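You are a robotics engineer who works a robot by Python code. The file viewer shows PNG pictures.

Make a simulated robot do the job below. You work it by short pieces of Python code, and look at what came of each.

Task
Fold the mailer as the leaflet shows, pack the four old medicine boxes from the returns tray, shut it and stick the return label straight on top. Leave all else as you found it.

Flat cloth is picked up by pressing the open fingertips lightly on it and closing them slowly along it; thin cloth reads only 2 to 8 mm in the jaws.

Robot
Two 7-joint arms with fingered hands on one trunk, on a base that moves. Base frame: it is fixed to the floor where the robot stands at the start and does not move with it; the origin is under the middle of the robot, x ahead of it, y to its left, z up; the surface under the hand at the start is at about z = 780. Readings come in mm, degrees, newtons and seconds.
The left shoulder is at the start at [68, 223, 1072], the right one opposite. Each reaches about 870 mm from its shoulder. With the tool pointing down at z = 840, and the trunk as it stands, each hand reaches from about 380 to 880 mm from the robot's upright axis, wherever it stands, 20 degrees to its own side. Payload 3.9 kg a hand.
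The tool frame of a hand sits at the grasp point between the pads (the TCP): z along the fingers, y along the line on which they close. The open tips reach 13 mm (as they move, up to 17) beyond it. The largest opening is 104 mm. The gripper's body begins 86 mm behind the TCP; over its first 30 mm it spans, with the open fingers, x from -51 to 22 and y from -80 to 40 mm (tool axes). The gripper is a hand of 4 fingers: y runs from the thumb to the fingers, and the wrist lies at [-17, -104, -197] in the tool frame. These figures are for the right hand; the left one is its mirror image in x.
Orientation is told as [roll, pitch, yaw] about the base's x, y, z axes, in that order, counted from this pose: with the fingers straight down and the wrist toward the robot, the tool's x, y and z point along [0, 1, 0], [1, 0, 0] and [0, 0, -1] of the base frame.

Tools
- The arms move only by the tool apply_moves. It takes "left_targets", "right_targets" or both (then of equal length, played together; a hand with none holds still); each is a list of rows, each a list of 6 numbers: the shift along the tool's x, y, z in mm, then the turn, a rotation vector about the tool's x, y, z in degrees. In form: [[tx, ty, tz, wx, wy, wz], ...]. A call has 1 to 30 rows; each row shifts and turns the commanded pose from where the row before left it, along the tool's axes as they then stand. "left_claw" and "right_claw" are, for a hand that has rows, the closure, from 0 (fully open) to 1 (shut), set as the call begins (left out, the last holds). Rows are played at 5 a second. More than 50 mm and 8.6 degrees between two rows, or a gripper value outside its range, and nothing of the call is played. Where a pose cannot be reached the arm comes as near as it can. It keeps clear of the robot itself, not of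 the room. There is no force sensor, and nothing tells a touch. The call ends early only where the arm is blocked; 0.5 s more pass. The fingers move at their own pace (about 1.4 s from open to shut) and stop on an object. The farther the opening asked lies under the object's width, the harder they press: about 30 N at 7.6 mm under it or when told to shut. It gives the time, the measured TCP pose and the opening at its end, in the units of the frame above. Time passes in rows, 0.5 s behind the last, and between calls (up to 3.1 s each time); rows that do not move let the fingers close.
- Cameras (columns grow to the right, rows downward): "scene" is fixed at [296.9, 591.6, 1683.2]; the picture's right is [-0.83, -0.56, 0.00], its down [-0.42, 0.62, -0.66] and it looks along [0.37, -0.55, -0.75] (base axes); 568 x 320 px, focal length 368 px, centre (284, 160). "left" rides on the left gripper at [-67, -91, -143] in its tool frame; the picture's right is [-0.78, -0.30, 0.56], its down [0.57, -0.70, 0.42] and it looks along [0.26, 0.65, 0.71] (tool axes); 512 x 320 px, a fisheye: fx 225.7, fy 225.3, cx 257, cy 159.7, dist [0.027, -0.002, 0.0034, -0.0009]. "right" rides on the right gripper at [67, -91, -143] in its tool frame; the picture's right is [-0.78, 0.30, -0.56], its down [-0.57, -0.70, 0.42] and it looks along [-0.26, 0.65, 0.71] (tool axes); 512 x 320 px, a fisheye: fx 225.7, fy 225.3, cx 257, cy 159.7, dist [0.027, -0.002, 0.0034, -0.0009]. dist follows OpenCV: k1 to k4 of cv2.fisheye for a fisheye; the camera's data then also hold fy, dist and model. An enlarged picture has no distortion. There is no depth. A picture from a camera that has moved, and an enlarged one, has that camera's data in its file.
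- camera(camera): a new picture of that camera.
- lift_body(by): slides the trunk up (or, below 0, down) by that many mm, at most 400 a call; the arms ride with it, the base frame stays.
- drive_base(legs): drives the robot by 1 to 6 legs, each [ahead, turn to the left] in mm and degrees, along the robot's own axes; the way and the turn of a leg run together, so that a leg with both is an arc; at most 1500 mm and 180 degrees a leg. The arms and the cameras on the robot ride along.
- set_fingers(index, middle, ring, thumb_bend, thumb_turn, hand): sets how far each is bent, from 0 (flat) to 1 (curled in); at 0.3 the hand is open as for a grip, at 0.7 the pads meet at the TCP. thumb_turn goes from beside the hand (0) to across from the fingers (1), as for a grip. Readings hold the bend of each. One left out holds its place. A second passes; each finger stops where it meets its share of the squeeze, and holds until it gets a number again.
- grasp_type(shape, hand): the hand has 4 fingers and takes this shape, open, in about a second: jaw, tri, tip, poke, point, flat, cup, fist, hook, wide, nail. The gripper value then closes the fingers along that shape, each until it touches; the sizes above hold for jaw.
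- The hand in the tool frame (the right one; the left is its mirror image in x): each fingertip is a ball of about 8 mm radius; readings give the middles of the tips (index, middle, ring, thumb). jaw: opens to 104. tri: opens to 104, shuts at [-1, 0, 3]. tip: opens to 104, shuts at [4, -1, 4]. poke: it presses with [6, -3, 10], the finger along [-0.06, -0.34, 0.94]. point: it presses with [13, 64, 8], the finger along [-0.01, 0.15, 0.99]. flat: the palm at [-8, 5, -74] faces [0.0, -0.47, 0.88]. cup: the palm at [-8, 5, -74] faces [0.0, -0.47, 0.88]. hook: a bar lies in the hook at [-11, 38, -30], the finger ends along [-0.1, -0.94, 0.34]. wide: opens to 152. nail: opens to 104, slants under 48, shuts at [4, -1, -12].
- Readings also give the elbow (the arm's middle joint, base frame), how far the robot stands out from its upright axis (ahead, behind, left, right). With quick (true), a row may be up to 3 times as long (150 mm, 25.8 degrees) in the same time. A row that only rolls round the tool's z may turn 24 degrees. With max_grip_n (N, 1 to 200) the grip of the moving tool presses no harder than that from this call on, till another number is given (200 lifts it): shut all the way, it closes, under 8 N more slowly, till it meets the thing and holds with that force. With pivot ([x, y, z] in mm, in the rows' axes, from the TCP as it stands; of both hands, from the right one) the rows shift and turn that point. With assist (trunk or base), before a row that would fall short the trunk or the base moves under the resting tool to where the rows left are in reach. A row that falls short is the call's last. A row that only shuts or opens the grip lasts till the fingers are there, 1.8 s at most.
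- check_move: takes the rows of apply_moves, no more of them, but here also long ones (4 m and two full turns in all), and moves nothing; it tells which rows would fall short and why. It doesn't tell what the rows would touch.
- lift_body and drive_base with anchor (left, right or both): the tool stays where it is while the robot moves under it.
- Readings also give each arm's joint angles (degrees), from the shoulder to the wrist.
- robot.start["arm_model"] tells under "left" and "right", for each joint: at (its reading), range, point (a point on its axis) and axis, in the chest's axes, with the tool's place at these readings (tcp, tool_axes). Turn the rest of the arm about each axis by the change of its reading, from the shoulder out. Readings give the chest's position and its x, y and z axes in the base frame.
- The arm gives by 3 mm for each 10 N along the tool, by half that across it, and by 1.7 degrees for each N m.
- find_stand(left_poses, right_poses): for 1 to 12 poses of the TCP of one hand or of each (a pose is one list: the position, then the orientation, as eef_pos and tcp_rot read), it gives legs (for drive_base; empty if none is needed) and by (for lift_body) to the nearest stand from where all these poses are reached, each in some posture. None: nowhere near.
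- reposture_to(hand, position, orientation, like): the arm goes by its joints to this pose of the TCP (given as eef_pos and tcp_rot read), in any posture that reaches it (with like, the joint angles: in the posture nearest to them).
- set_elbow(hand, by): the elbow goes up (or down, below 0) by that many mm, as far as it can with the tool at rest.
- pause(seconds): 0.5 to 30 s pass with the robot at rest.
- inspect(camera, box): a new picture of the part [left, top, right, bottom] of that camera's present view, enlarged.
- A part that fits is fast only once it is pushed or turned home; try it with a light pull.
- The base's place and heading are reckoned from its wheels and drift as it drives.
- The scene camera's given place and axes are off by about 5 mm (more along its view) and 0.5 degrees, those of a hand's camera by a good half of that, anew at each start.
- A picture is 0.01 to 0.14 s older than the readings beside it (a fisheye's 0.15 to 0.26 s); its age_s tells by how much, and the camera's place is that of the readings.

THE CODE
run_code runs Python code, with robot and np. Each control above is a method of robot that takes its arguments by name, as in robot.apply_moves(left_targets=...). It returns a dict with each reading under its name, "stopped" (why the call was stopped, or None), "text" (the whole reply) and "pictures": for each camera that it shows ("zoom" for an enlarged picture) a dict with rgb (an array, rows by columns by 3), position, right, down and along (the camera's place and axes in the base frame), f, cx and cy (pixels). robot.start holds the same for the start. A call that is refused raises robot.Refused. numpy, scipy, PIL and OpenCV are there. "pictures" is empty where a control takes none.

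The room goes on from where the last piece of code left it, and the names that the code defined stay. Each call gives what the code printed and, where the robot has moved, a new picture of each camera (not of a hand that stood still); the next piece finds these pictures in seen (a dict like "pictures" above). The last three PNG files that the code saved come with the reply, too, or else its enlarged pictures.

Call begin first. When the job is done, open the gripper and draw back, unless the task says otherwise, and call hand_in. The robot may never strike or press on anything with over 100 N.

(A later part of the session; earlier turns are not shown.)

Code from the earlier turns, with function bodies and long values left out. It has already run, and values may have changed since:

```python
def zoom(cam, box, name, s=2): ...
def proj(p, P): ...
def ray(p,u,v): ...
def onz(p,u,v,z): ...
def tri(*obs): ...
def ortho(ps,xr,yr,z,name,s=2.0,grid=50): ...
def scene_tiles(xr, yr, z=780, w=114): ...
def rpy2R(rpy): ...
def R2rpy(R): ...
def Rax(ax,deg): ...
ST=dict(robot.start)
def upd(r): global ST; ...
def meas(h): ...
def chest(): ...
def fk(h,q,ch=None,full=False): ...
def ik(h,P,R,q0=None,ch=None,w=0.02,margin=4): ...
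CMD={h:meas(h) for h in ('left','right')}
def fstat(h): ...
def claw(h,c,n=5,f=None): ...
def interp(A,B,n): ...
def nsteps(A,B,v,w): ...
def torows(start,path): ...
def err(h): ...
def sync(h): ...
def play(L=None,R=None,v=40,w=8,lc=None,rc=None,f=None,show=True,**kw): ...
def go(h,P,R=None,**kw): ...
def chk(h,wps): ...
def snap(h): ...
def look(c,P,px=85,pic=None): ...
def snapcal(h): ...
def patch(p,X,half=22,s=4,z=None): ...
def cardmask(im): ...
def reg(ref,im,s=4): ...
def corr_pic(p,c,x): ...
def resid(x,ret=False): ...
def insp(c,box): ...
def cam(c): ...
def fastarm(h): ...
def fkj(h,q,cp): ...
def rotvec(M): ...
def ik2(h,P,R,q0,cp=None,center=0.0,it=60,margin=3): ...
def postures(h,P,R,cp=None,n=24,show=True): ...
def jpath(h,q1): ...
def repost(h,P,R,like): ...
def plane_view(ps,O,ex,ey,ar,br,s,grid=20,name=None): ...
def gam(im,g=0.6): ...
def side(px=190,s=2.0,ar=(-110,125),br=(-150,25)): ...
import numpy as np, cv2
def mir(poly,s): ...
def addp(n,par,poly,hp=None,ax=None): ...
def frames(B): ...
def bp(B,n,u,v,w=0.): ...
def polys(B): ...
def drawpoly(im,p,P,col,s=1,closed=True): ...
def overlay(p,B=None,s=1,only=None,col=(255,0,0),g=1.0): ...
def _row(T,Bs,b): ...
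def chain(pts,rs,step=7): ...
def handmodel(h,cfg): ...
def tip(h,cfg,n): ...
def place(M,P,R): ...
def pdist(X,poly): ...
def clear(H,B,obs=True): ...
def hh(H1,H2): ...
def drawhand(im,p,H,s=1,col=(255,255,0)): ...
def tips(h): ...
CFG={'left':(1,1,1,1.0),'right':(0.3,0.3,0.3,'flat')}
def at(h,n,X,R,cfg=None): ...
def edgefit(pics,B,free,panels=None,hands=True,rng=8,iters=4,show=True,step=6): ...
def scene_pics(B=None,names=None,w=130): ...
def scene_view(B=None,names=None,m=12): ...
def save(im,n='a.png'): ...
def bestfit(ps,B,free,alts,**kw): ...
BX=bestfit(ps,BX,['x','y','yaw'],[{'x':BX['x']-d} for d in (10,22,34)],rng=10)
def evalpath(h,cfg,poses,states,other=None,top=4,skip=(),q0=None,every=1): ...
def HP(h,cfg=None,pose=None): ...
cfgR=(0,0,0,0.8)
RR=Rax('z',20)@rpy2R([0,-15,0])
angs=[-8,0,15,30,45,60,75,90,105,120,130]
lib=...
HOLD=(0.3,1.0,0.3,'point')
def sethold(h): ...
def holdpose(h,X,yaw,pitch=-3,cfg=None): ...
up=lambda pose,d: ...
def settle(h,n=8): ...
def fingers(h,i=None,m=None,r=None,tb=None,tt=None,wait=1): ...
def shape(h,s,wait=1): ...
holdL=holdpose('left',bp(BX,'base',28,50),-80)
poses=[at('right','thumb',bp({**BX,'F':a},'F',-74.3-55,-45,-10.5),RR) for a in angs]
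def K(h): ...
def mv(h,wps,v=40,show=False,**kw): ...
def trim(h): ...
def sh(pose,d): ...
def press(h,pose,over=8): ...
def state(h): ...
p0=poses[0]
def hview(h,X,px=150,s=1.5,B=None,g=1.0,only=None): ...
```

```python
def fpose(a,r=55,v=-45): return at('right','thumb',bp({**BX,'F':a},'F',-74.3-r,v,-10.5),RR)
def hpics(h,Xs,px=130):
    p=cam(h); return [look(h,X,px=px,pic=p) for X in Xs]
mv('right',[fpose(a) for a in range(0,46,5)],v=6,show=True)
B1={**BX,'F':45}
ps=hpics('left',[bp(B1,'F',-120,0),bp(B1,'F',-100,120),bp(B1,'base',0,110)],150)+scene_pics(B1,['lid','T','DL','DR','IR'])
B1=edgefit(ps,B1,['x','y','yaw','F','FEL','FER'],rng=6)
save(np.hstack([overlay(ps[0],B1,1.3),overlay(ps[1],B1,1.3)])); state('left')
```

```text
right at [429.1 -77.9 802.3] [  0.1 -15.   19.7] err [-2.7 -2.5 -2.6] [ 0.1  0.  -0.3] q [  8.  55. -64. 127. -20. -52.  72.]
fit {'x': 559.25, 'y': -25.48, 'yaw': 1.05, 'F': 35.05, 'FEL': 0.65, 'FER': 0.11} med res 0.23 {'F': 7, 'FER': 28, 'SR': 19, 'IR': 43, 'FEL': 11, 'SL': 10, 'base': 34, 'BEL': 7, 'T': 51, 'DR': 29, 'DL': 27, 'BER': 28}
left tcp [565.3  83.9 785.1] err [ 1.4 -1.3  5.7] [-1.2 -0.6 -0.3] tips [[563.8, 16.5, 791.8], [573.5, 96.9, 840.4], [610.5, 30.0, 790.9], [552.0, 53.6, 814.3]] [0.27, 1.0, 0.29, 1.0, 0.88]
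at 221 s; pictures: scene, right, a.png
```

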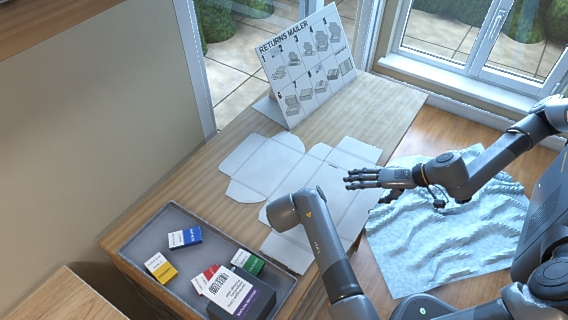

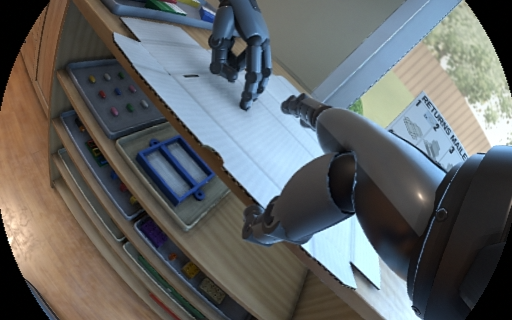

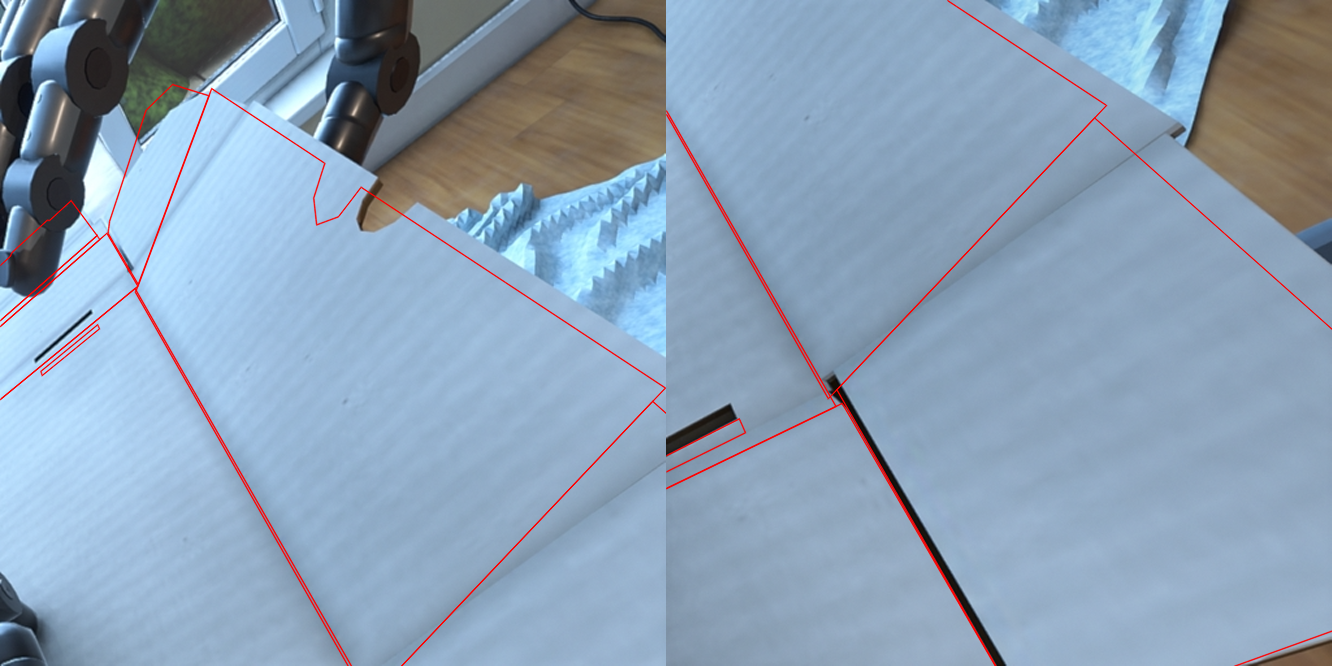

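```python
ps=ps+hpics('right',[bp(B1,'F',-120,80),bp(B1,'F',-120,-160)],120)
B2=bestfit(ps,B1,['x','y','z','yaw','pitch','roll','F','B'],[{'F':f,'pitch':p,'roll':r,'z':783.2+p*1.3-r*1.0,'B':p} for f,p,r in ((25,3,-2),(18,5,-4),(15,8,-3),(22,2,-5))],rng=8)
save(np.hstack([overlay(ps[0],B2,1.3),overlay(ps[1],B2,1.3)])); save(overlay(scene_view(B2),B2,2),'b.png')
```

```text
fit {'x': 558.73, 'y': -24.27, 'z': 787.79, 'yaw': 0.97, 'pitch': 2.17, 'roll': 0.06, 'F': 14.75, 'B': 1.97} med res 0.25 {'F': 58, 'FER': 48, 'SR': 24, 'IR': 40, 'base': 62, 'FEL': 42, 'SL': 22, 'BEL': 7, 'T': 51, 'DR': 29, 'DL': 27, 'BER': 28, 'IL': 33}
at 221 s; pictures: a.png, b.png
```

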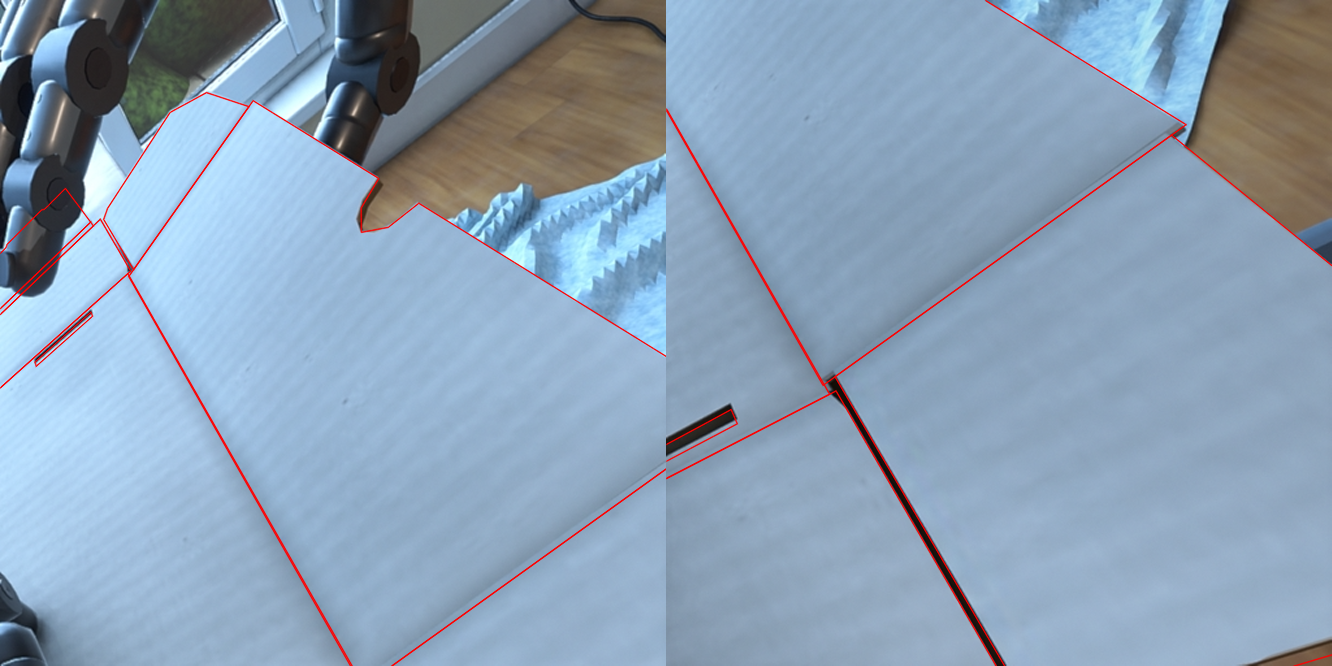

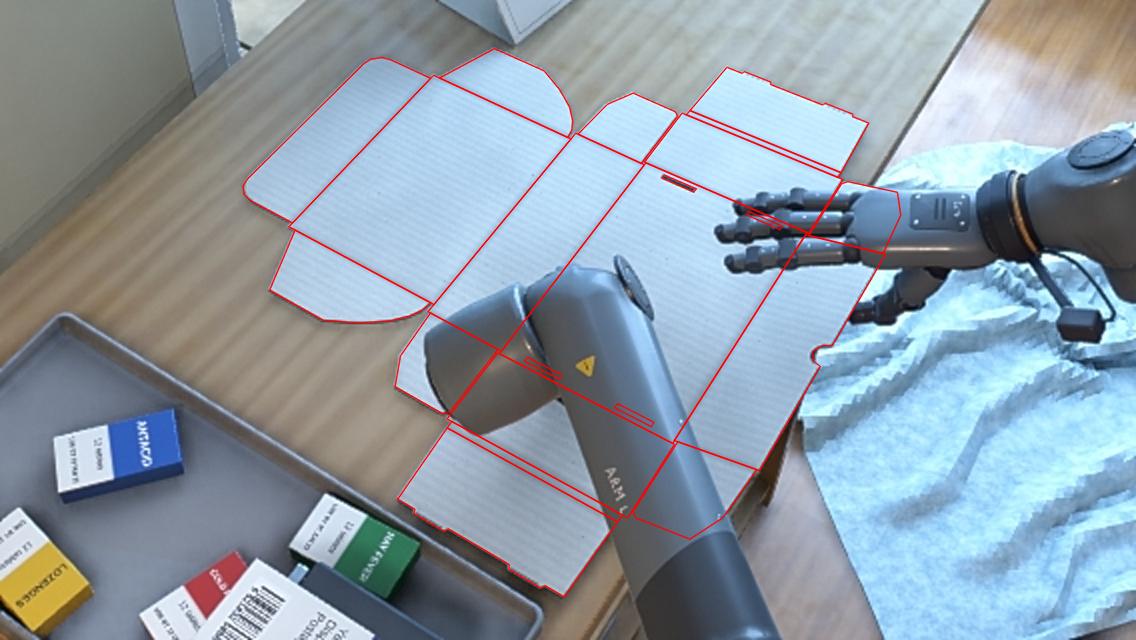

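```python
fstat('right'); state('right')
R_,t_=frames(B2)['F']; print('thumb in F frame',(tips('right')[3]-t_)@R_)
save(gam(look('right',tips('right')[3],px=110)['rgb']))
```

```text
right w 94.8 bend [0.0, 0.0, 0.0, 0.38, 1.0] tips [[16.5, 93.8, -23.9], [-10.9, 106.3, -19.9], [-39.0, 97.2, -24.1], [1.0, -11.1, -1.2]]
right tcp [429.1 -77.9 802.3] err [-2.7 -2.5 -2.6] [ 0.1  0.  -0.3] tips [[503.0, -34.0, 849.7], [524.6, -55.3, 849.0], [524.8, -85.1, 850.7], [418.4, -80.7, 800.6]] [0.0, 0.0, 0.0, 0.38, 1.0]
thumb in F frame [-141.6  -54.    -9.9]
at 221 s; pictures: a.png
```

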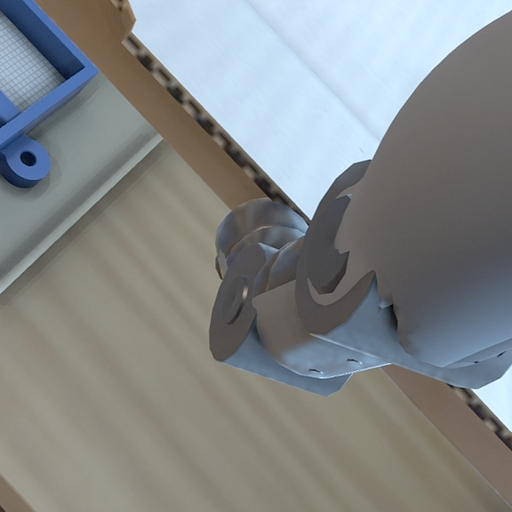

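```python
fingers('right',tb=0.8); fstat('right'); state('right'); state('left')
ps=hpics('left',[bp(B2,'F',-120,0),bp(B2,'F',-100,120),bp(B2,'base',0,110)],150)
B3=bestfit(ps,B2,['x','y','z','yaw','pitch','roll','F'],[{'F':f} for f in (15,25,35,45)],rng=8)
save(np.hstack([overlay(ps[0],B3,1.3),overlay(ps[1],B3,1.3)]))
```

```text
right w 76.8 bend [0.0, 0.0, 0.0, 0.85, 1.0] tips [[16.5, 93.8, -23.9], [-10.9, 106.3, -19.9], [-39.0, 97.2, -24.1], [4.5, 6.6, -5.7]]
right tcp [430.  -77.  802.9] err [-1.8 -1.6 -2. ] [ 0.1  0.  -0.3] tips [[503.9, -33.1, 850.3], [525.5, -54.4, 849.6], [525.7, -84.2, 851.3], [433.1, -71.1, 810.1]] [0.0, 0.0, 0.0, 0.85, 1.0]
left tcp [564.   84.5 782.6] err [ 0.1 -0.7  3.2] [-1.1 -0.9 -0.2] tips [[561.3, 19.3, 787.4], [571.9, 97.3, 838.0], [608.7, 28.9, 788.8], [550.5, 54.1, 811.6]] [0.28, 1.0, 0.29, 1.0, 0.88]
fit {'x': 557.33, 'y': -27.97, 'z': 783.26, 'yaw': 1.02, 'pitch': 0.33, 'roll': -0.06, 'F': 40.06} med res 0.29 {'F': 30, 'FEL': 19, 'FER': 25, 'IR': 9, 'base': 11, 'SL': 15, 'BEL': 7}
at 223 s; pictures: scene, right, a.png
```

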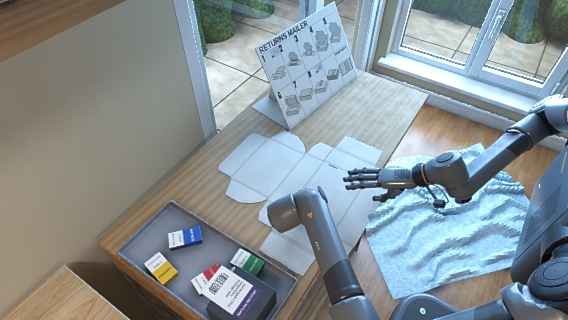

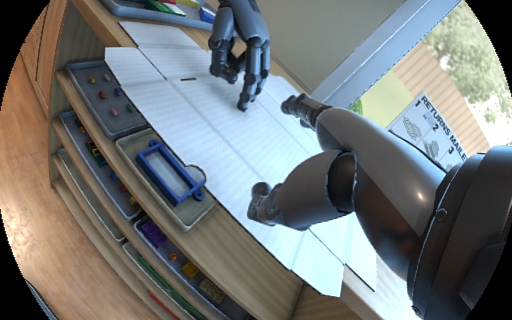

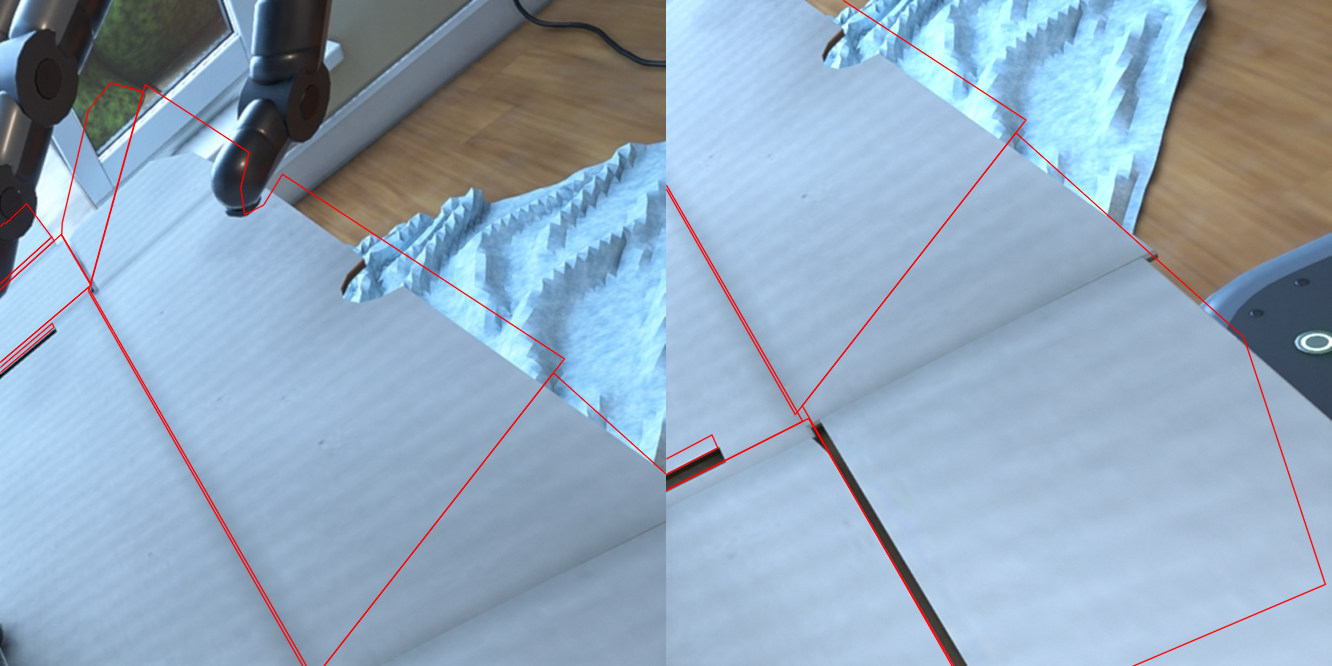

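```python
P,R=CMD['right']; mv('right',[(P+[-15,0,10],R),(P+[-15,0,70],R)],v=15)
mv('left',[up(holdL,20)],v=8)
ps=hpics('left',[bp(BX,'F',-120,0),bp(BX,'F',-100,120),bp(BX,'base',0,110)],150)+scene_pics(BX,['lid','T','DL','DR','IR'])
BX=bestfit(ps,BX,['x','y','yaw','F'],[{'F':f} for f in (0,5,12)],rng=8)
shape('right','nail'); claw('right',0.55); settle('right'); fstat('right'); CFG['right']=cfgR=(0.62,0.93,0.95,'nail')
holdL=holdpose('left',bp(BX,'base',-3,30),-88)
evalpath('left',HOLD,[holdL]*2,[{**BX,'F':a} for a in (90,110)],top=4,skip=[(a,b) for a in ('index','ring') for b in ('base','table')])
RR=Rax('z',20)@rpy2R([0,-25,0])
poses=[fpose(a,55,-35) for a in angs]
evalpath('right',cfgR,poses,[{**BX,'F':max(a,0)} for a in angs],other=HP('left',HOLD,holdL),every=2)
```

```text
fit {'x': 558.94, 'y': -24.56, 'yaw': 0.97, 'F': 4.92} med res 0.21 {'F': 60, 'FEL': 29, 'FER': 30, 'SR': 26, 'SL': 11, 'base': 49, 'BEL': 9, 'T': 51, 'DR': 29, 'DL': 26, 'BER': 28, 'IR': 32}
right w 46.3 bend [0.62, 0.93, 0.95, 0.4, 1.0] tips [[10.5, 29.6, -11.1], [-11.5, -4.6, -46.6], [-29.9, -7.0, -53.4], [1.3, -32.4, -13.1]]
0 [542.  67. 787.] ik 0.0 mg 50  thumb/base 18 thumb/table 21 middle/base 25 thumb/F 26
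1 [542.  67. 787.] ik 0.0 mg 50  thumb/F 4 thumb/FEL 5 index/F 13 thumb/base 18
0 [465. -51. 767.] ik 0.0 mg 34 hh 54 index/table -18 index/F -9 thumb/F -2 index/base -1
2 [463. -51. 789.] ik 0.0 mg 29 hh 54 thumb/F -2 index/F -0 index/table 4 index/base 4
4 [473. -51. 816.] ik 0.0 mg 25 hh 52 thumb/F -3 middle/F 14 index/F 20 ring/F 22
6 [495. -50. 835.] ik 0.0 mg 25 hh 45 thumb/F -3 middle/F 12 ring/F 19 index/F 29
8 [524. -50. 840.] ik 0.0 mg 28 hh 43 thumb/F -3 middle/F 14 ring/F 20 index/F 24
10 [547. -50. 832.] ik 0.0 mg 33 hh 38 thumb/F -2 middle/F 18 index/F 23 ring/F 25
at 232 s; pictures: scene, right, left, 476_zoom.png, 477_zoom.png, 478_zoom.png
```

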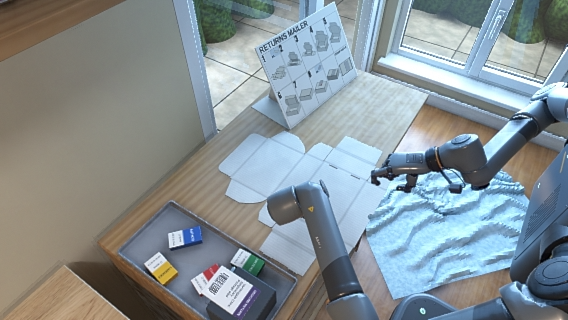

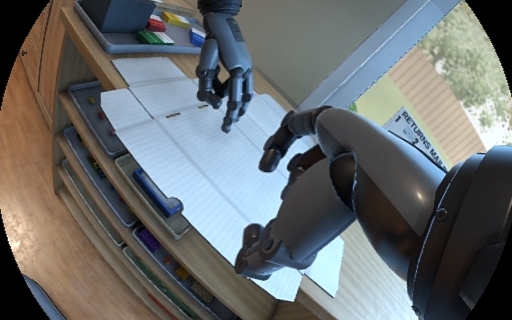

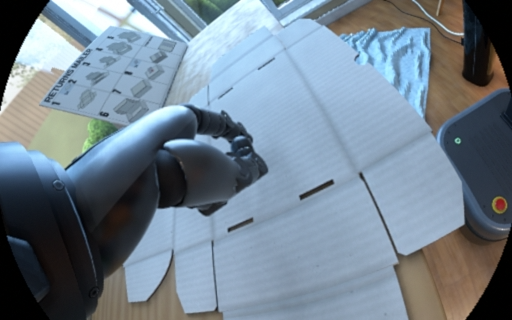

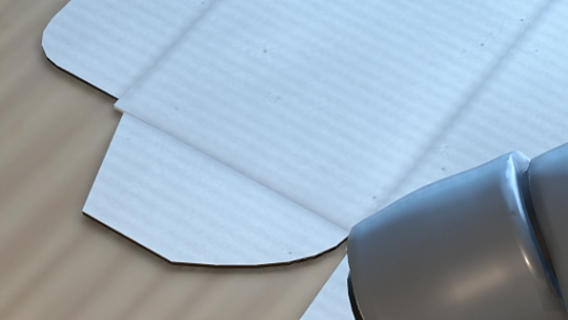

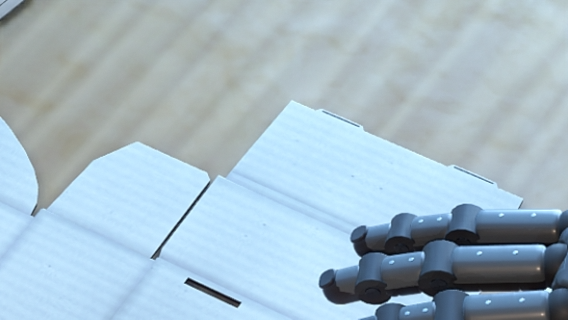

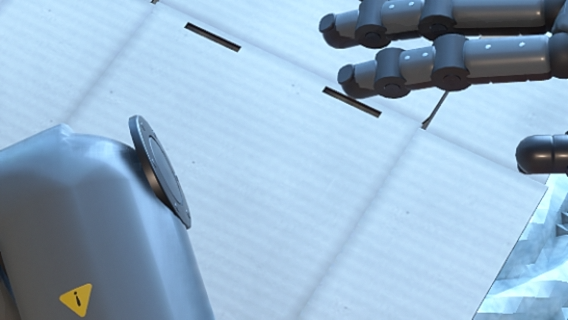

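```python
lib=lib.replace("r=_row(T,_B,b); x=r[6]","r=np.array([55,-43,44,-18,29.5,-11.5,10]) if isinstance(b,str) else _row(T,_B,b); x=r[6]").replace("(1,-51,-17.5),(1,-29,-12.6)","(1,-54,-18),(1,-32.3,-12.8)")
exec(lib); CFG['right']=cfgR=('nail',0.93,0.95,'nail')
poses=[fpose(a,54,-35) for a in (0,5,20)]
evalpath('right',cfgR,poses,[{**BX,'F':a} for a in (5,5,20)],other=HP('left',HOLD,holdL))
mv('left',[up(holdL,20)],v=15); press('left',holdL,11)
p0=poses[0]; mv('right',[sh(p0,[-24,-6,70]),sh(p0,[-24,-6,30])],v=20); trim('right')
mv('right',[sh(p0,[-24,-6,1]),sh(p0,[0,0,1])],v=6,show=True); fstat('right')
for a in (10,20):
    mv('right',[fpose(a-5,54,-35),fpose(a,54,-35)],v=6,show=True); fstat('right')
def fitF(B,alts,free=['x','y','z','yaw','pitch','roll','F']):
    ps=hpics('left',[bp(B,'F',-120,0),bp(B,'F',-100,120),bp(B,'base',0,110)],150)
    B=bestfit(ps,B,free,[{'F':f} for f in alts],rng=8); save(np.hstack([overlay(ps[0],B,1.3),overlay(ps[1],B,1.3)])); return B
B3=fitF({**BX,'F':18},(10,15,20))
```

```text
0 [464. -51. 775.] ik 0.0 mg 32 hh 42 thumb/F 0 index/F 6 index/base 7 middle/F 7
1 [464. -51. 779.] ik 0.0 mg 31 hh 43 thumb/F -1 index/F 11 index/base 11 middle/F 12
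2 [464. -51. 794.] ik 0.0 mg 28 hh 46 thumb/F 0 middle/F 17 index/F 22 ring/F 23
left at [541.9  67.3 785.3] [  1.4  -4.5 -88. ] err [-0.2  0.6  9. ] [-1.5 -1.   0.1] q [ 32.  37. -41.  93.  79. -64. -52.]
right at [464.6 -53.3 773.1] [  0.2 -25.   19.6] err [ 0.1 -2.3 -2.4] [ 0.2  0.1 -0.3] q [  7.  46. -63. 112. -39. -42.  84.]
right w 46.6 bend [0.62, 0.93, 0.95, 0.4, 1.0] tips [[10.5, 29.6, -11.1], [-11.5, -4.6, -46.6], [-29.9, -7.0, -53.4], [1.3, -32.4, -13.1]]
right at [461.4 -53.1 782.6] [  0.1 -25.1  19.8] err [-2.3 -2.1 -1.4] [ 0.1 -0.1 -0.2] q [  8.  47. -63. 113. -38. -43.  83.]
right w 47.6 bend [0.62, 0.93, 0.95, 0.4, 1.0] tips [[10.5, 29.6, -11.1], [-11.5, -4.6, -46.6], [-29.9, -7.0, -53.4], [-0.4, -32.9, -13.2]]
right at [464.2 -50.4 790.1] [  0.1 -25.1  19.8] err [-0.2 -1.2 -3.6] [ 0.1 -0.1 -0.2] q [  8.  47. -63. 115. -37. -44.  82.]
right w 46.5 bend [0.62, 0.93, 0.95, 0.4, 1.0] tips [[10.5, 29.6, -11.1], [-11.5, -4.6, -46.6], [-29.9, -7.0, -53.4], [0.0, -31.8, -12.6]]
fit {'x': 558.63, 'y': -24.65, 'z': 785.01, 'yaw': 0.78, 'pitch': 0.64, 'roll': 0.09, 'F': 12.37} med res 0.13 {'F': 39, 'base': 26, 'FEL': 15, 'SL': 15, 'BEL': 6}
at 244 s; pictures: scene, right, left, a.png
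```

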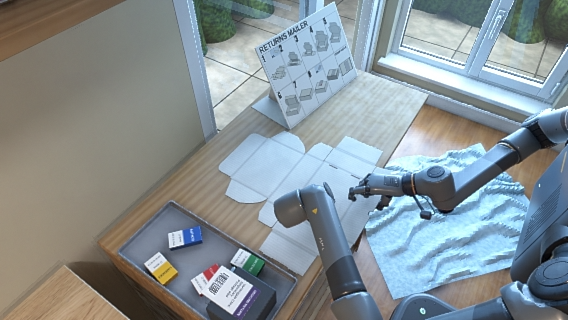

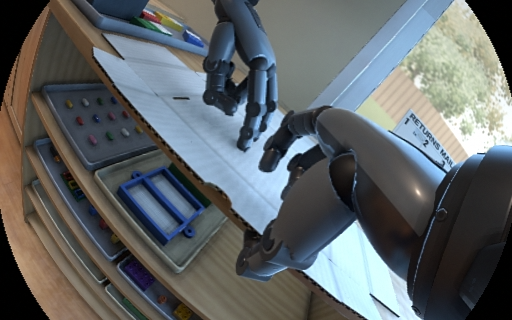

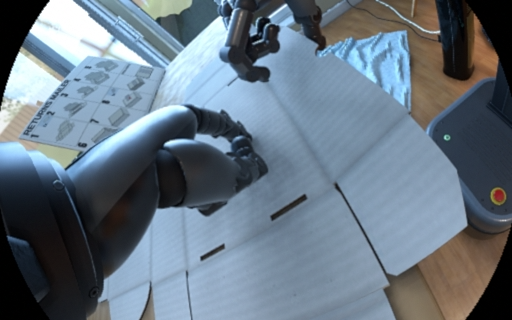

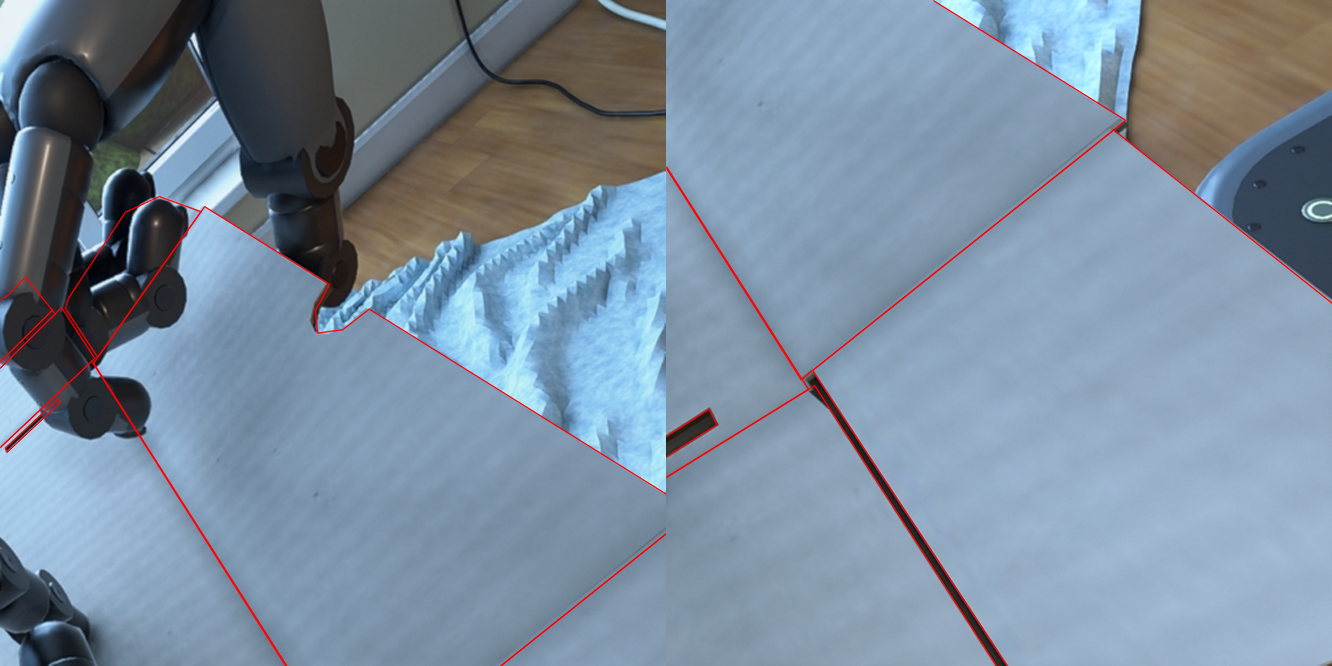

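```python
for a,r_ in ((30,52),(45,50)):
    mv('right',[fpose(a-5,r_,-35),fpose(a,r_,-35)],v=5,show=True); fstat('right')
B3=fitF({**BX,'F':38},(20,30,38,44)); state('left')
```

```text
right at [465.7 -50.8 797.7] [  0.2 -25.1  19.8] err [-1.9 -0.8 -4.3] [ 0.2 -0.  -0.1] q [  8.  48. -63. 116. -35. -44.  80.]
right w 46.3 bend [0.62, 0.93, 0.95, 0.4, 1.0] tips [[10.5, 29.6, -11.1], [-11.5, -4.6, -46.6], [-29.9, -7.0, -53.4], [1.2, -32.3, -12.5]]
right at [473.7 -52.5 810.2] [  0.1 -25.1  19.8] err [-2.4 -1.7 -3. ] [ 0.1 -0.1 -0.2] q [ 10.  48. -62. 118. -32. -45.  79.]
right w 47.0 bend [0.62, 0.93, 0.95, 0.4, 1.0] tips [[10.5, 29.6, -11.1], [-11.5, -4.6, -46.6], [-29.9, -7.0, -53.4], [1.2, -32.3, -12.5]]
fit {'x': 560.52, 'y': -24.24, 'z': 787.3, 'yaw': 1.57, 'pitch': 1.82, 'roll': 0.09, 'F': 31.55} med res 0.19 {'F': 34, 'FER': 2, 'SR': 2, 'base': 30, 'FEL': 15, 'SL': 14, 'BEL': 6}
left tcp [543.3  65.8 784.9] err [ 1.2 -0.9  8.6] [-1.6 -0.7  0.5] tips [[532.8, -0.2, 791.7], [552.7, 77.9, 840.2], [581.2, 5.9, 791.1], [526.1, 37.6, 814.1]] [0.27, 1.0, 0.29, 1.0, 0.88]
at 246 s; pictures: scene, right, a.png
```

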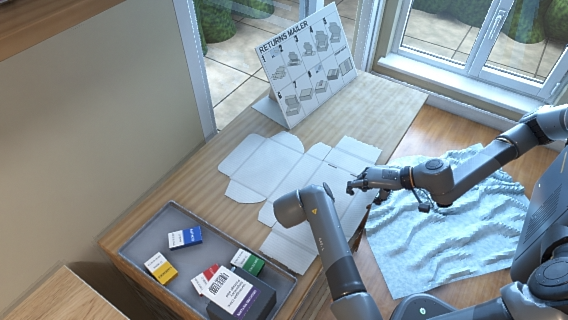

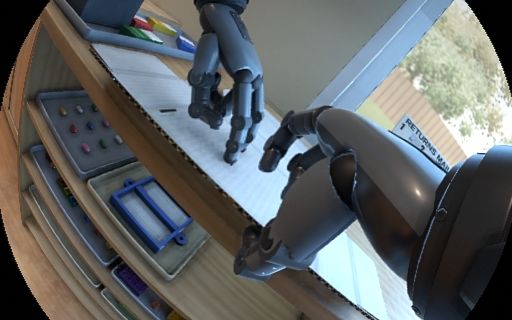

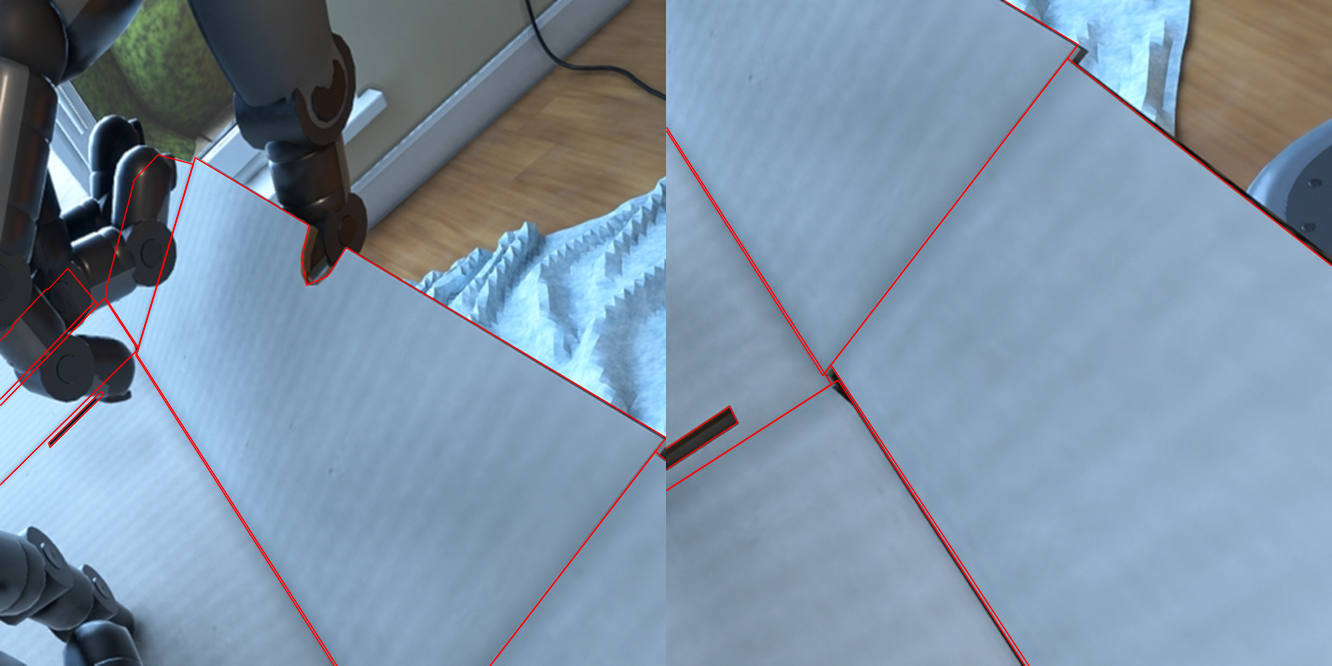

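```python
mv('left',[up(holdL,-15)],v=3,show=True)
BX.update(x=560,y=-24.3,yaw=1.5)
mv('right',[fpose(a,51,max(-35+(a-45)*0.5,-35) if a<70 else -22) for a in range(50,76,5)],v=5,show=True); fstat('right')
B3=fitF({**BX,'F':66},(55,62,70)); state('left')
```

```text
left at [544.1  64.8 783.2] [  1.8  -5.3 -87.9] err [ 2.  -1.9 10.9] [-2.2 -1.5  0.2] q [ 32.  37. -41.  92.  80. -63. -53.]
right at [494.  -36.4 829.6] [  0.2 -25.1  19.8] err [-2.6 -0.2 -1. ] [ 0.2 -0.  -0.1] q [ 15.  46. -63. 118. -27. -48.  76.]
right w 46.6 bend [0.62, 0.93, 0.95, 0.4, 1.0] tips [[10.5, 29.6, -11.1], [-11.5, -4.6, -46.6], [-29.9, -7.0, -53.4], [0.9, -31.8, -12.8]]
fit {'x': 560.01, 'y': -24.92, 'z': 785.24, 'yaw': 1.3, 'pitch': -0.04, 'roll': -0.11, 'F': 67.42} med res 0.18 {'F': 26, 'FEL': 22, 'FER': 11, 'IR': 9, 'base': 40, 'BEL': 6, 'SL': 5}
left tcp [543.9  65.1 782.2] err [ 1.8 -1.6  9.9] [-2.1 -1.3  0.3] tips [[533.4, 0.2, 788.1], [552.8, 77.6, 837.5], [581.4, 5.9, 789.6], [526.3, 37.2, 811.4]] [0.28, 1.0, 0.29, 1.0, 0.88]
at 250 s; pictures: scene, right, a.png
```

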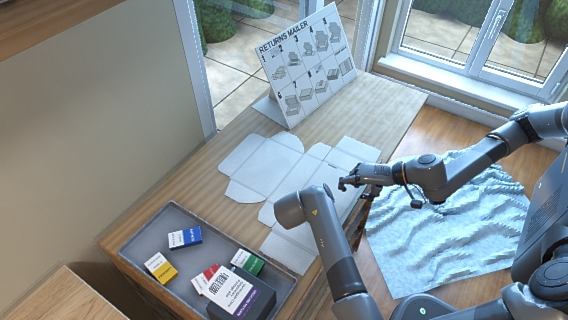

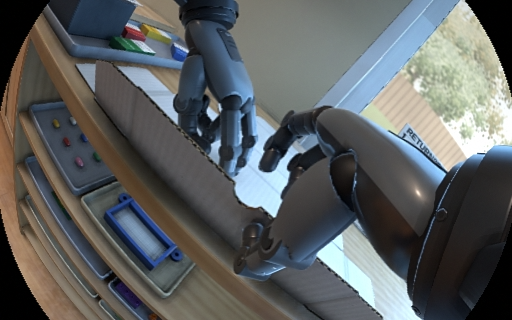

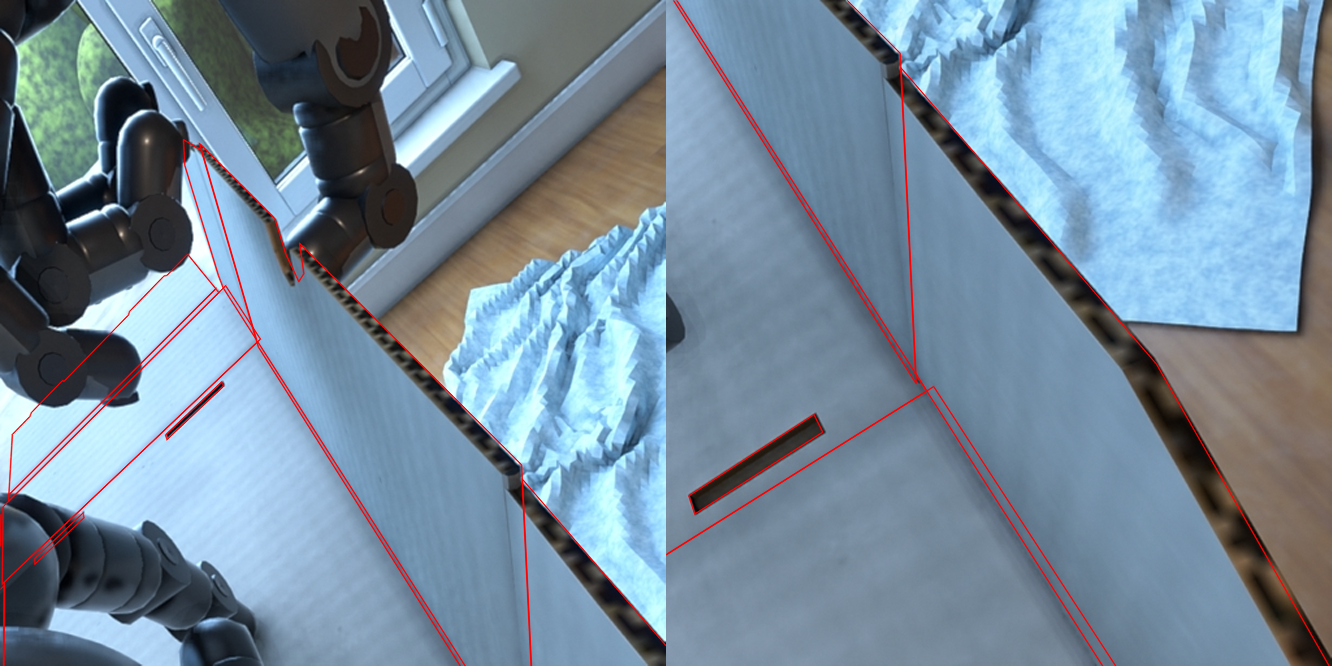

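```python
mv('right',[fpose(a,51,-22) for a in range(80,109,4)],v=5,show=True)
def fitF(B,alts,free=['x','y','yaw','F']):
    ps=hpics('left',[bp(B,'F',-120,0),bp(B,'F',-100,120),bp(B,'base',0,110)],150)+hpics('right',[bp(B,'F',-120,100),bp(B,'F',-120,-150)],130)
    B=bestfit(ps,B,free,[{'F':f} for f in alts],rng=8); save(np.hstack([overlay(ps[0],B,1.3),overlay(ps[3],B,1.3)])); return B
B3=fitF({**BX,'F':100},(95,102))
mv('right',[fpose(a,51,-22) for a in range(104,54,-8)],v=8)
B3=fitF({**BX,'F':80},(65,73,81,89)); upd(robot.pause(seconds=5)); B3=fitF(B3,(B3['F'],))
```

```text
right at [524.  -37.  835.5] [  0.3 -25.1  19.8] err [-1.5  0.2  0. ] [ 0.3 -0.  -0.1] q [ 19.  45. -62. 115. -22. -47.  74.]
fit {'x': 561.31, 'y': -24.62, 'yaw': 1.67, 'F': 105.25} med res 0.32 {'F': 43, 'FER': 25, 'IR': 29, 'FEL': 46, 'SL': 25, 'base': 14, 'BEL': 6, 'IL': 15, 'BER': 6, 'SR': 9}
fit {'x': 561.62, 'y': -26.69, 'yaw': 1.48, 'F': 66.29} med res 0.32 {'F': 34, 'FEL': 39, 'FER': 19, 'IR': 15, 'base': 34, 'BEL': 6, 'SL': 17, 'IL': 27, 'SR': 11}
fit {'x': 561.45, 'y': -26.13, 'yaw': 1.51, 'F': 64.73} med res 0.39 {'F': 37, 'FEL': 42, 'FER': 22, 'IR': 15, 'base': 34, 'BEL': 6, 'SL': 16, 'IL': 31, 'SR': 11}
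at 260 s; pictures: scene, right, a.png
```

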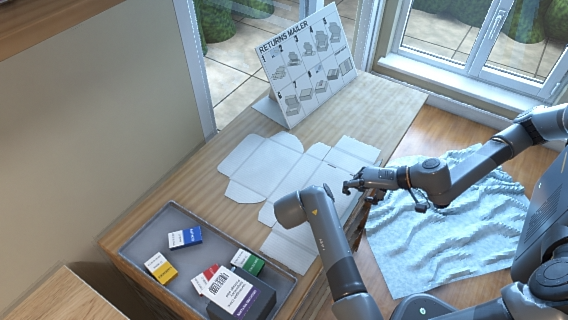

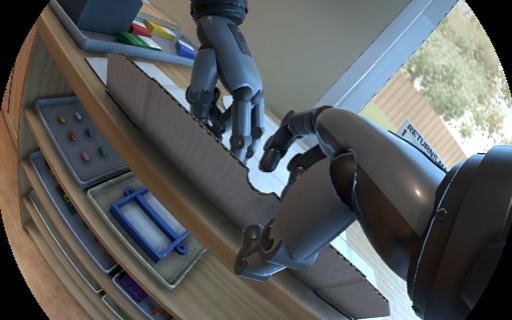

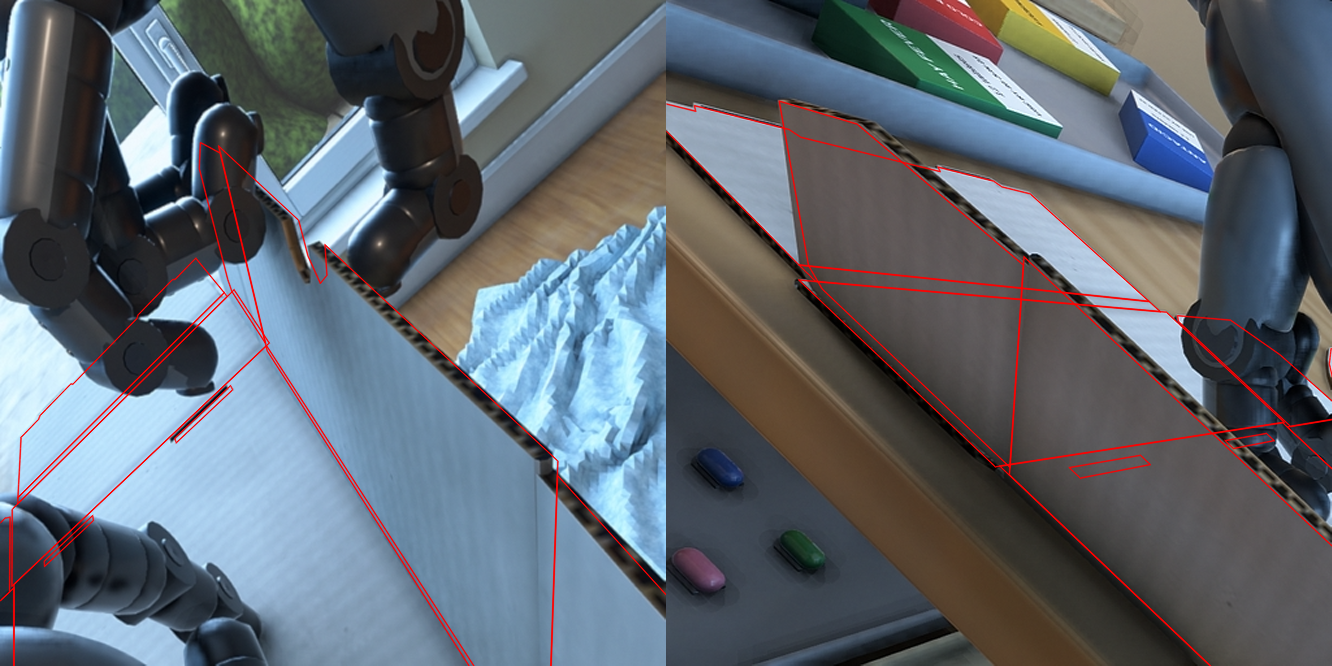

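```python
BX.update(x=561.3,y=-24.8,yaw=1.5,F=66)
SK=[(a,b) for a in ('index','ring') for b in ('base','table')]
h2=holdpose('left',bp(BX,'base',40,40),-88)
evalpath('left',HOLD,[h2]*3,[{**BX,'F':a} for a in (120,135,150)],top=4,skip=SK)
def fpose2(a,r=53,v=-32):
    t=np.clip((a-60)/50,0,1); R=Rax('z',20-15*t)@rpy2R([0,-25+8*t,0])
    return at('right','thumb',bp({**BX,'F':a},'F',-74.3-r,v,-10.5),R)
A=[60,90,110,125,140,150]
evalpath('right',cfgR,[fpose2(a) for a in A],[{**BX,'F':a} for a in A],other=HP('left',HOLD,h2))
```

```text
0 [587.  78. 787.] ik 0.0 mg 47  ring/B 4 thumb/base 18 thumb/table 20 thumb/SL 24
1 [587.  78. 787.] ik 0.0 mg 47  ring/B 4 thumb/base 18 thumb/table 20 thumb/F 22
2 [587.  78. 787.] ik 0.0 mg 47  ring/B 4 thumb/F 12 thumb/FEL 17 thumb/base 18
0 [486. -49. 825.] ik 0.0 mg 25 hh 75 thumb/F 0 middle/F 11 ring/F 19 thumb/table 35
1 [513. -53. 834.] ik 0.0 mg 27 hh 67 thumb/F 0 middle/F 10 ring/F 15 index/F 38
2 [532. -56. 833.] ik 0.0 mg 32 hh 66 thumb/F 0 middle/F 11 ring/F 16 index/F 36
3 [545. -56. 828.] ik 0.0 mg 34 hh 63 thumb/F 0 middle/F 14 ring/F 18 index/F 35
4 [557. -56. 821.] ik 0.0 mg 37 hh 60 thumb/F 0 middle/F 17 ring/F 22 thumb/base 28
5 [564. -55. 814.] ik 0.0 mg 40 hh 57 thumb/F 0 middle/F 19 thumb/base 21 thumb/table 24
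at 260 s; pictures: none, as the robot has not moved
```

```python
mv('left',[up(holdL,15),up(h2,15)],v=10); holdL=h2; press('left',holdL,13)
mv('right',[fpose2(a) for a in range(60,143,4)],v=6,show=True)
B3=fitF({**BX,'F':138},(130,138))
mv('right',[fpose2(a) for a in range(136,70,-8)],v=8); upd(robot.pause(seconds=2))
B3=fitF({**B3,'F':90},(78,85,92,99))
```

```text
left at [586.3  79.3 782.5] [  1.8  -4.6 -88.2] err [-1.   1.1  8.4] [-1.6 -0.7 -0.1] q [ 38.  33. -40.  80.  83. -66. -60.]
right at [557.4 -56.3 821.7] [ -0.2 -17.2   4.9] err [ 0.5 -0.7  0.9] [-0.2 -0.2 -0.2] q [ 23.  38. -60. 109. -13. -63.  74.]
fit {'x': 566.56, 'y': -28.39, 'yaw': 3.9, 'F': 132.27} med res 0.48 {'F': 40, 'FEL': 41, 'FER': 32, 'BER': 9, 'SR': 18, 'IR': 20, 'base': 22, 'SL': 14, 'BEL': 5, 'IL': 16}
fit {'x': 565.7, 'y': -29.52, 'yaw': 4.04, 'F': 89.23} med res 0.42 {'F': 42, 'FEL': 47, 'FER': 28, 'BER': 6, 'SR': 20, 'IR': 37, 'base': 53, 'BEL': 6, 'SL': 18, 'IL': 15, 'DL': 1}
at 276 s; pictures: scene, right, left, a.png
```

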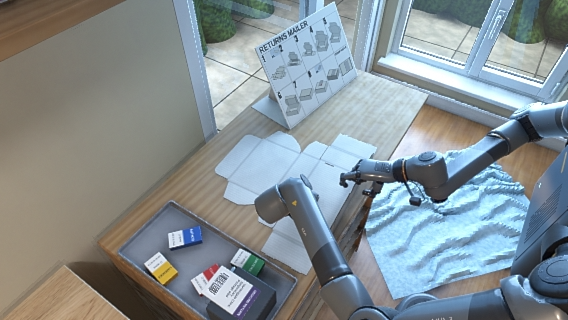

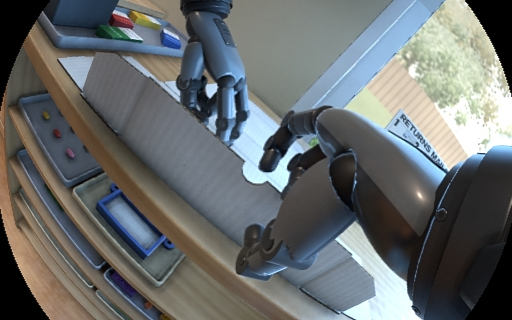

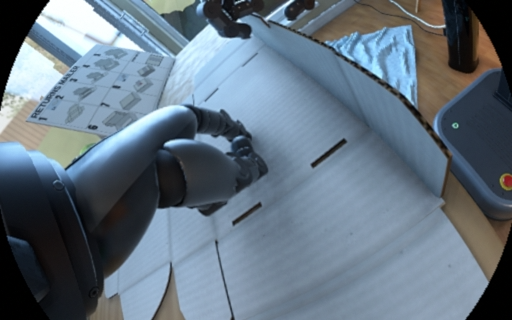

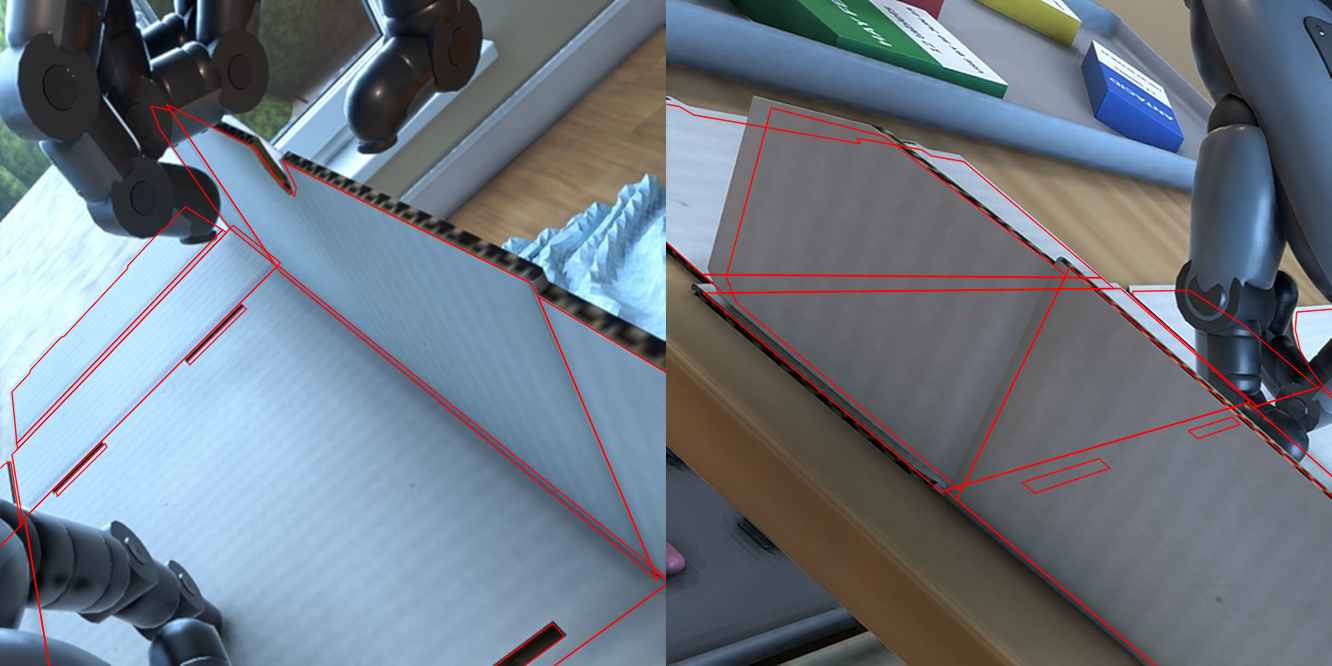

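```python
P,R=CMD['right']; mv('right',[(P+[-5,0,60],R)],v=15)
mv('left',[up(holdL,15),up(holdL,120)],v=20)
PARK={'left':(np.array([440,330,990.]),rpy2R([-10,0,-55])),'right':(np.array([480,-230,960.]),rpy2R([5,0,30]))}
play(L=[PARK['left']],R=[PARK['right']])
ZC=784.3
BX.update(x=565.7,y=-28,yaw=4,F=89,z=ZC)
ps=scene_pics(BX)
BX=bestfit(ps,BX,['x','y','yaw','F','FEL','FER'],[{}],rng=8)
save(overlay(scene_view(BX),BX,2))
```

```text
left at [440.5 331.2 993.7] [-10.2   0.3 -54.8] err [0.5 1.2 3.7] [0.1 0.3 0.2] q [ -6.  74.  16. 120. 107. -78. -26.]
right at [ 477.3 -231.   959.4] [ 5.  -0.2 29.9] err [-2.7 -1.  -0.6] [ 0.1 -0.2 -0.1] q [ 30. 102. -44. 138.  74. -36.  30.]
fit {'x': 566.53, 'y': -26.97, 'yaw': 4.05, 'F': 89.99, 'FEL': 0.14, 'FER': -1.72} med res 0.12 {'T': 48, 'DR': 33, 'BEL': 28, 'SL': 22, 'DL': 29, 'base': 48, 'IL': 16, 'F': 34, 'FER': 28, 'BER': 28, 'SR': 22, 'IR': 38, 'FEL': 21}
at 282 s; pictures: scene, right, left, a.png
```

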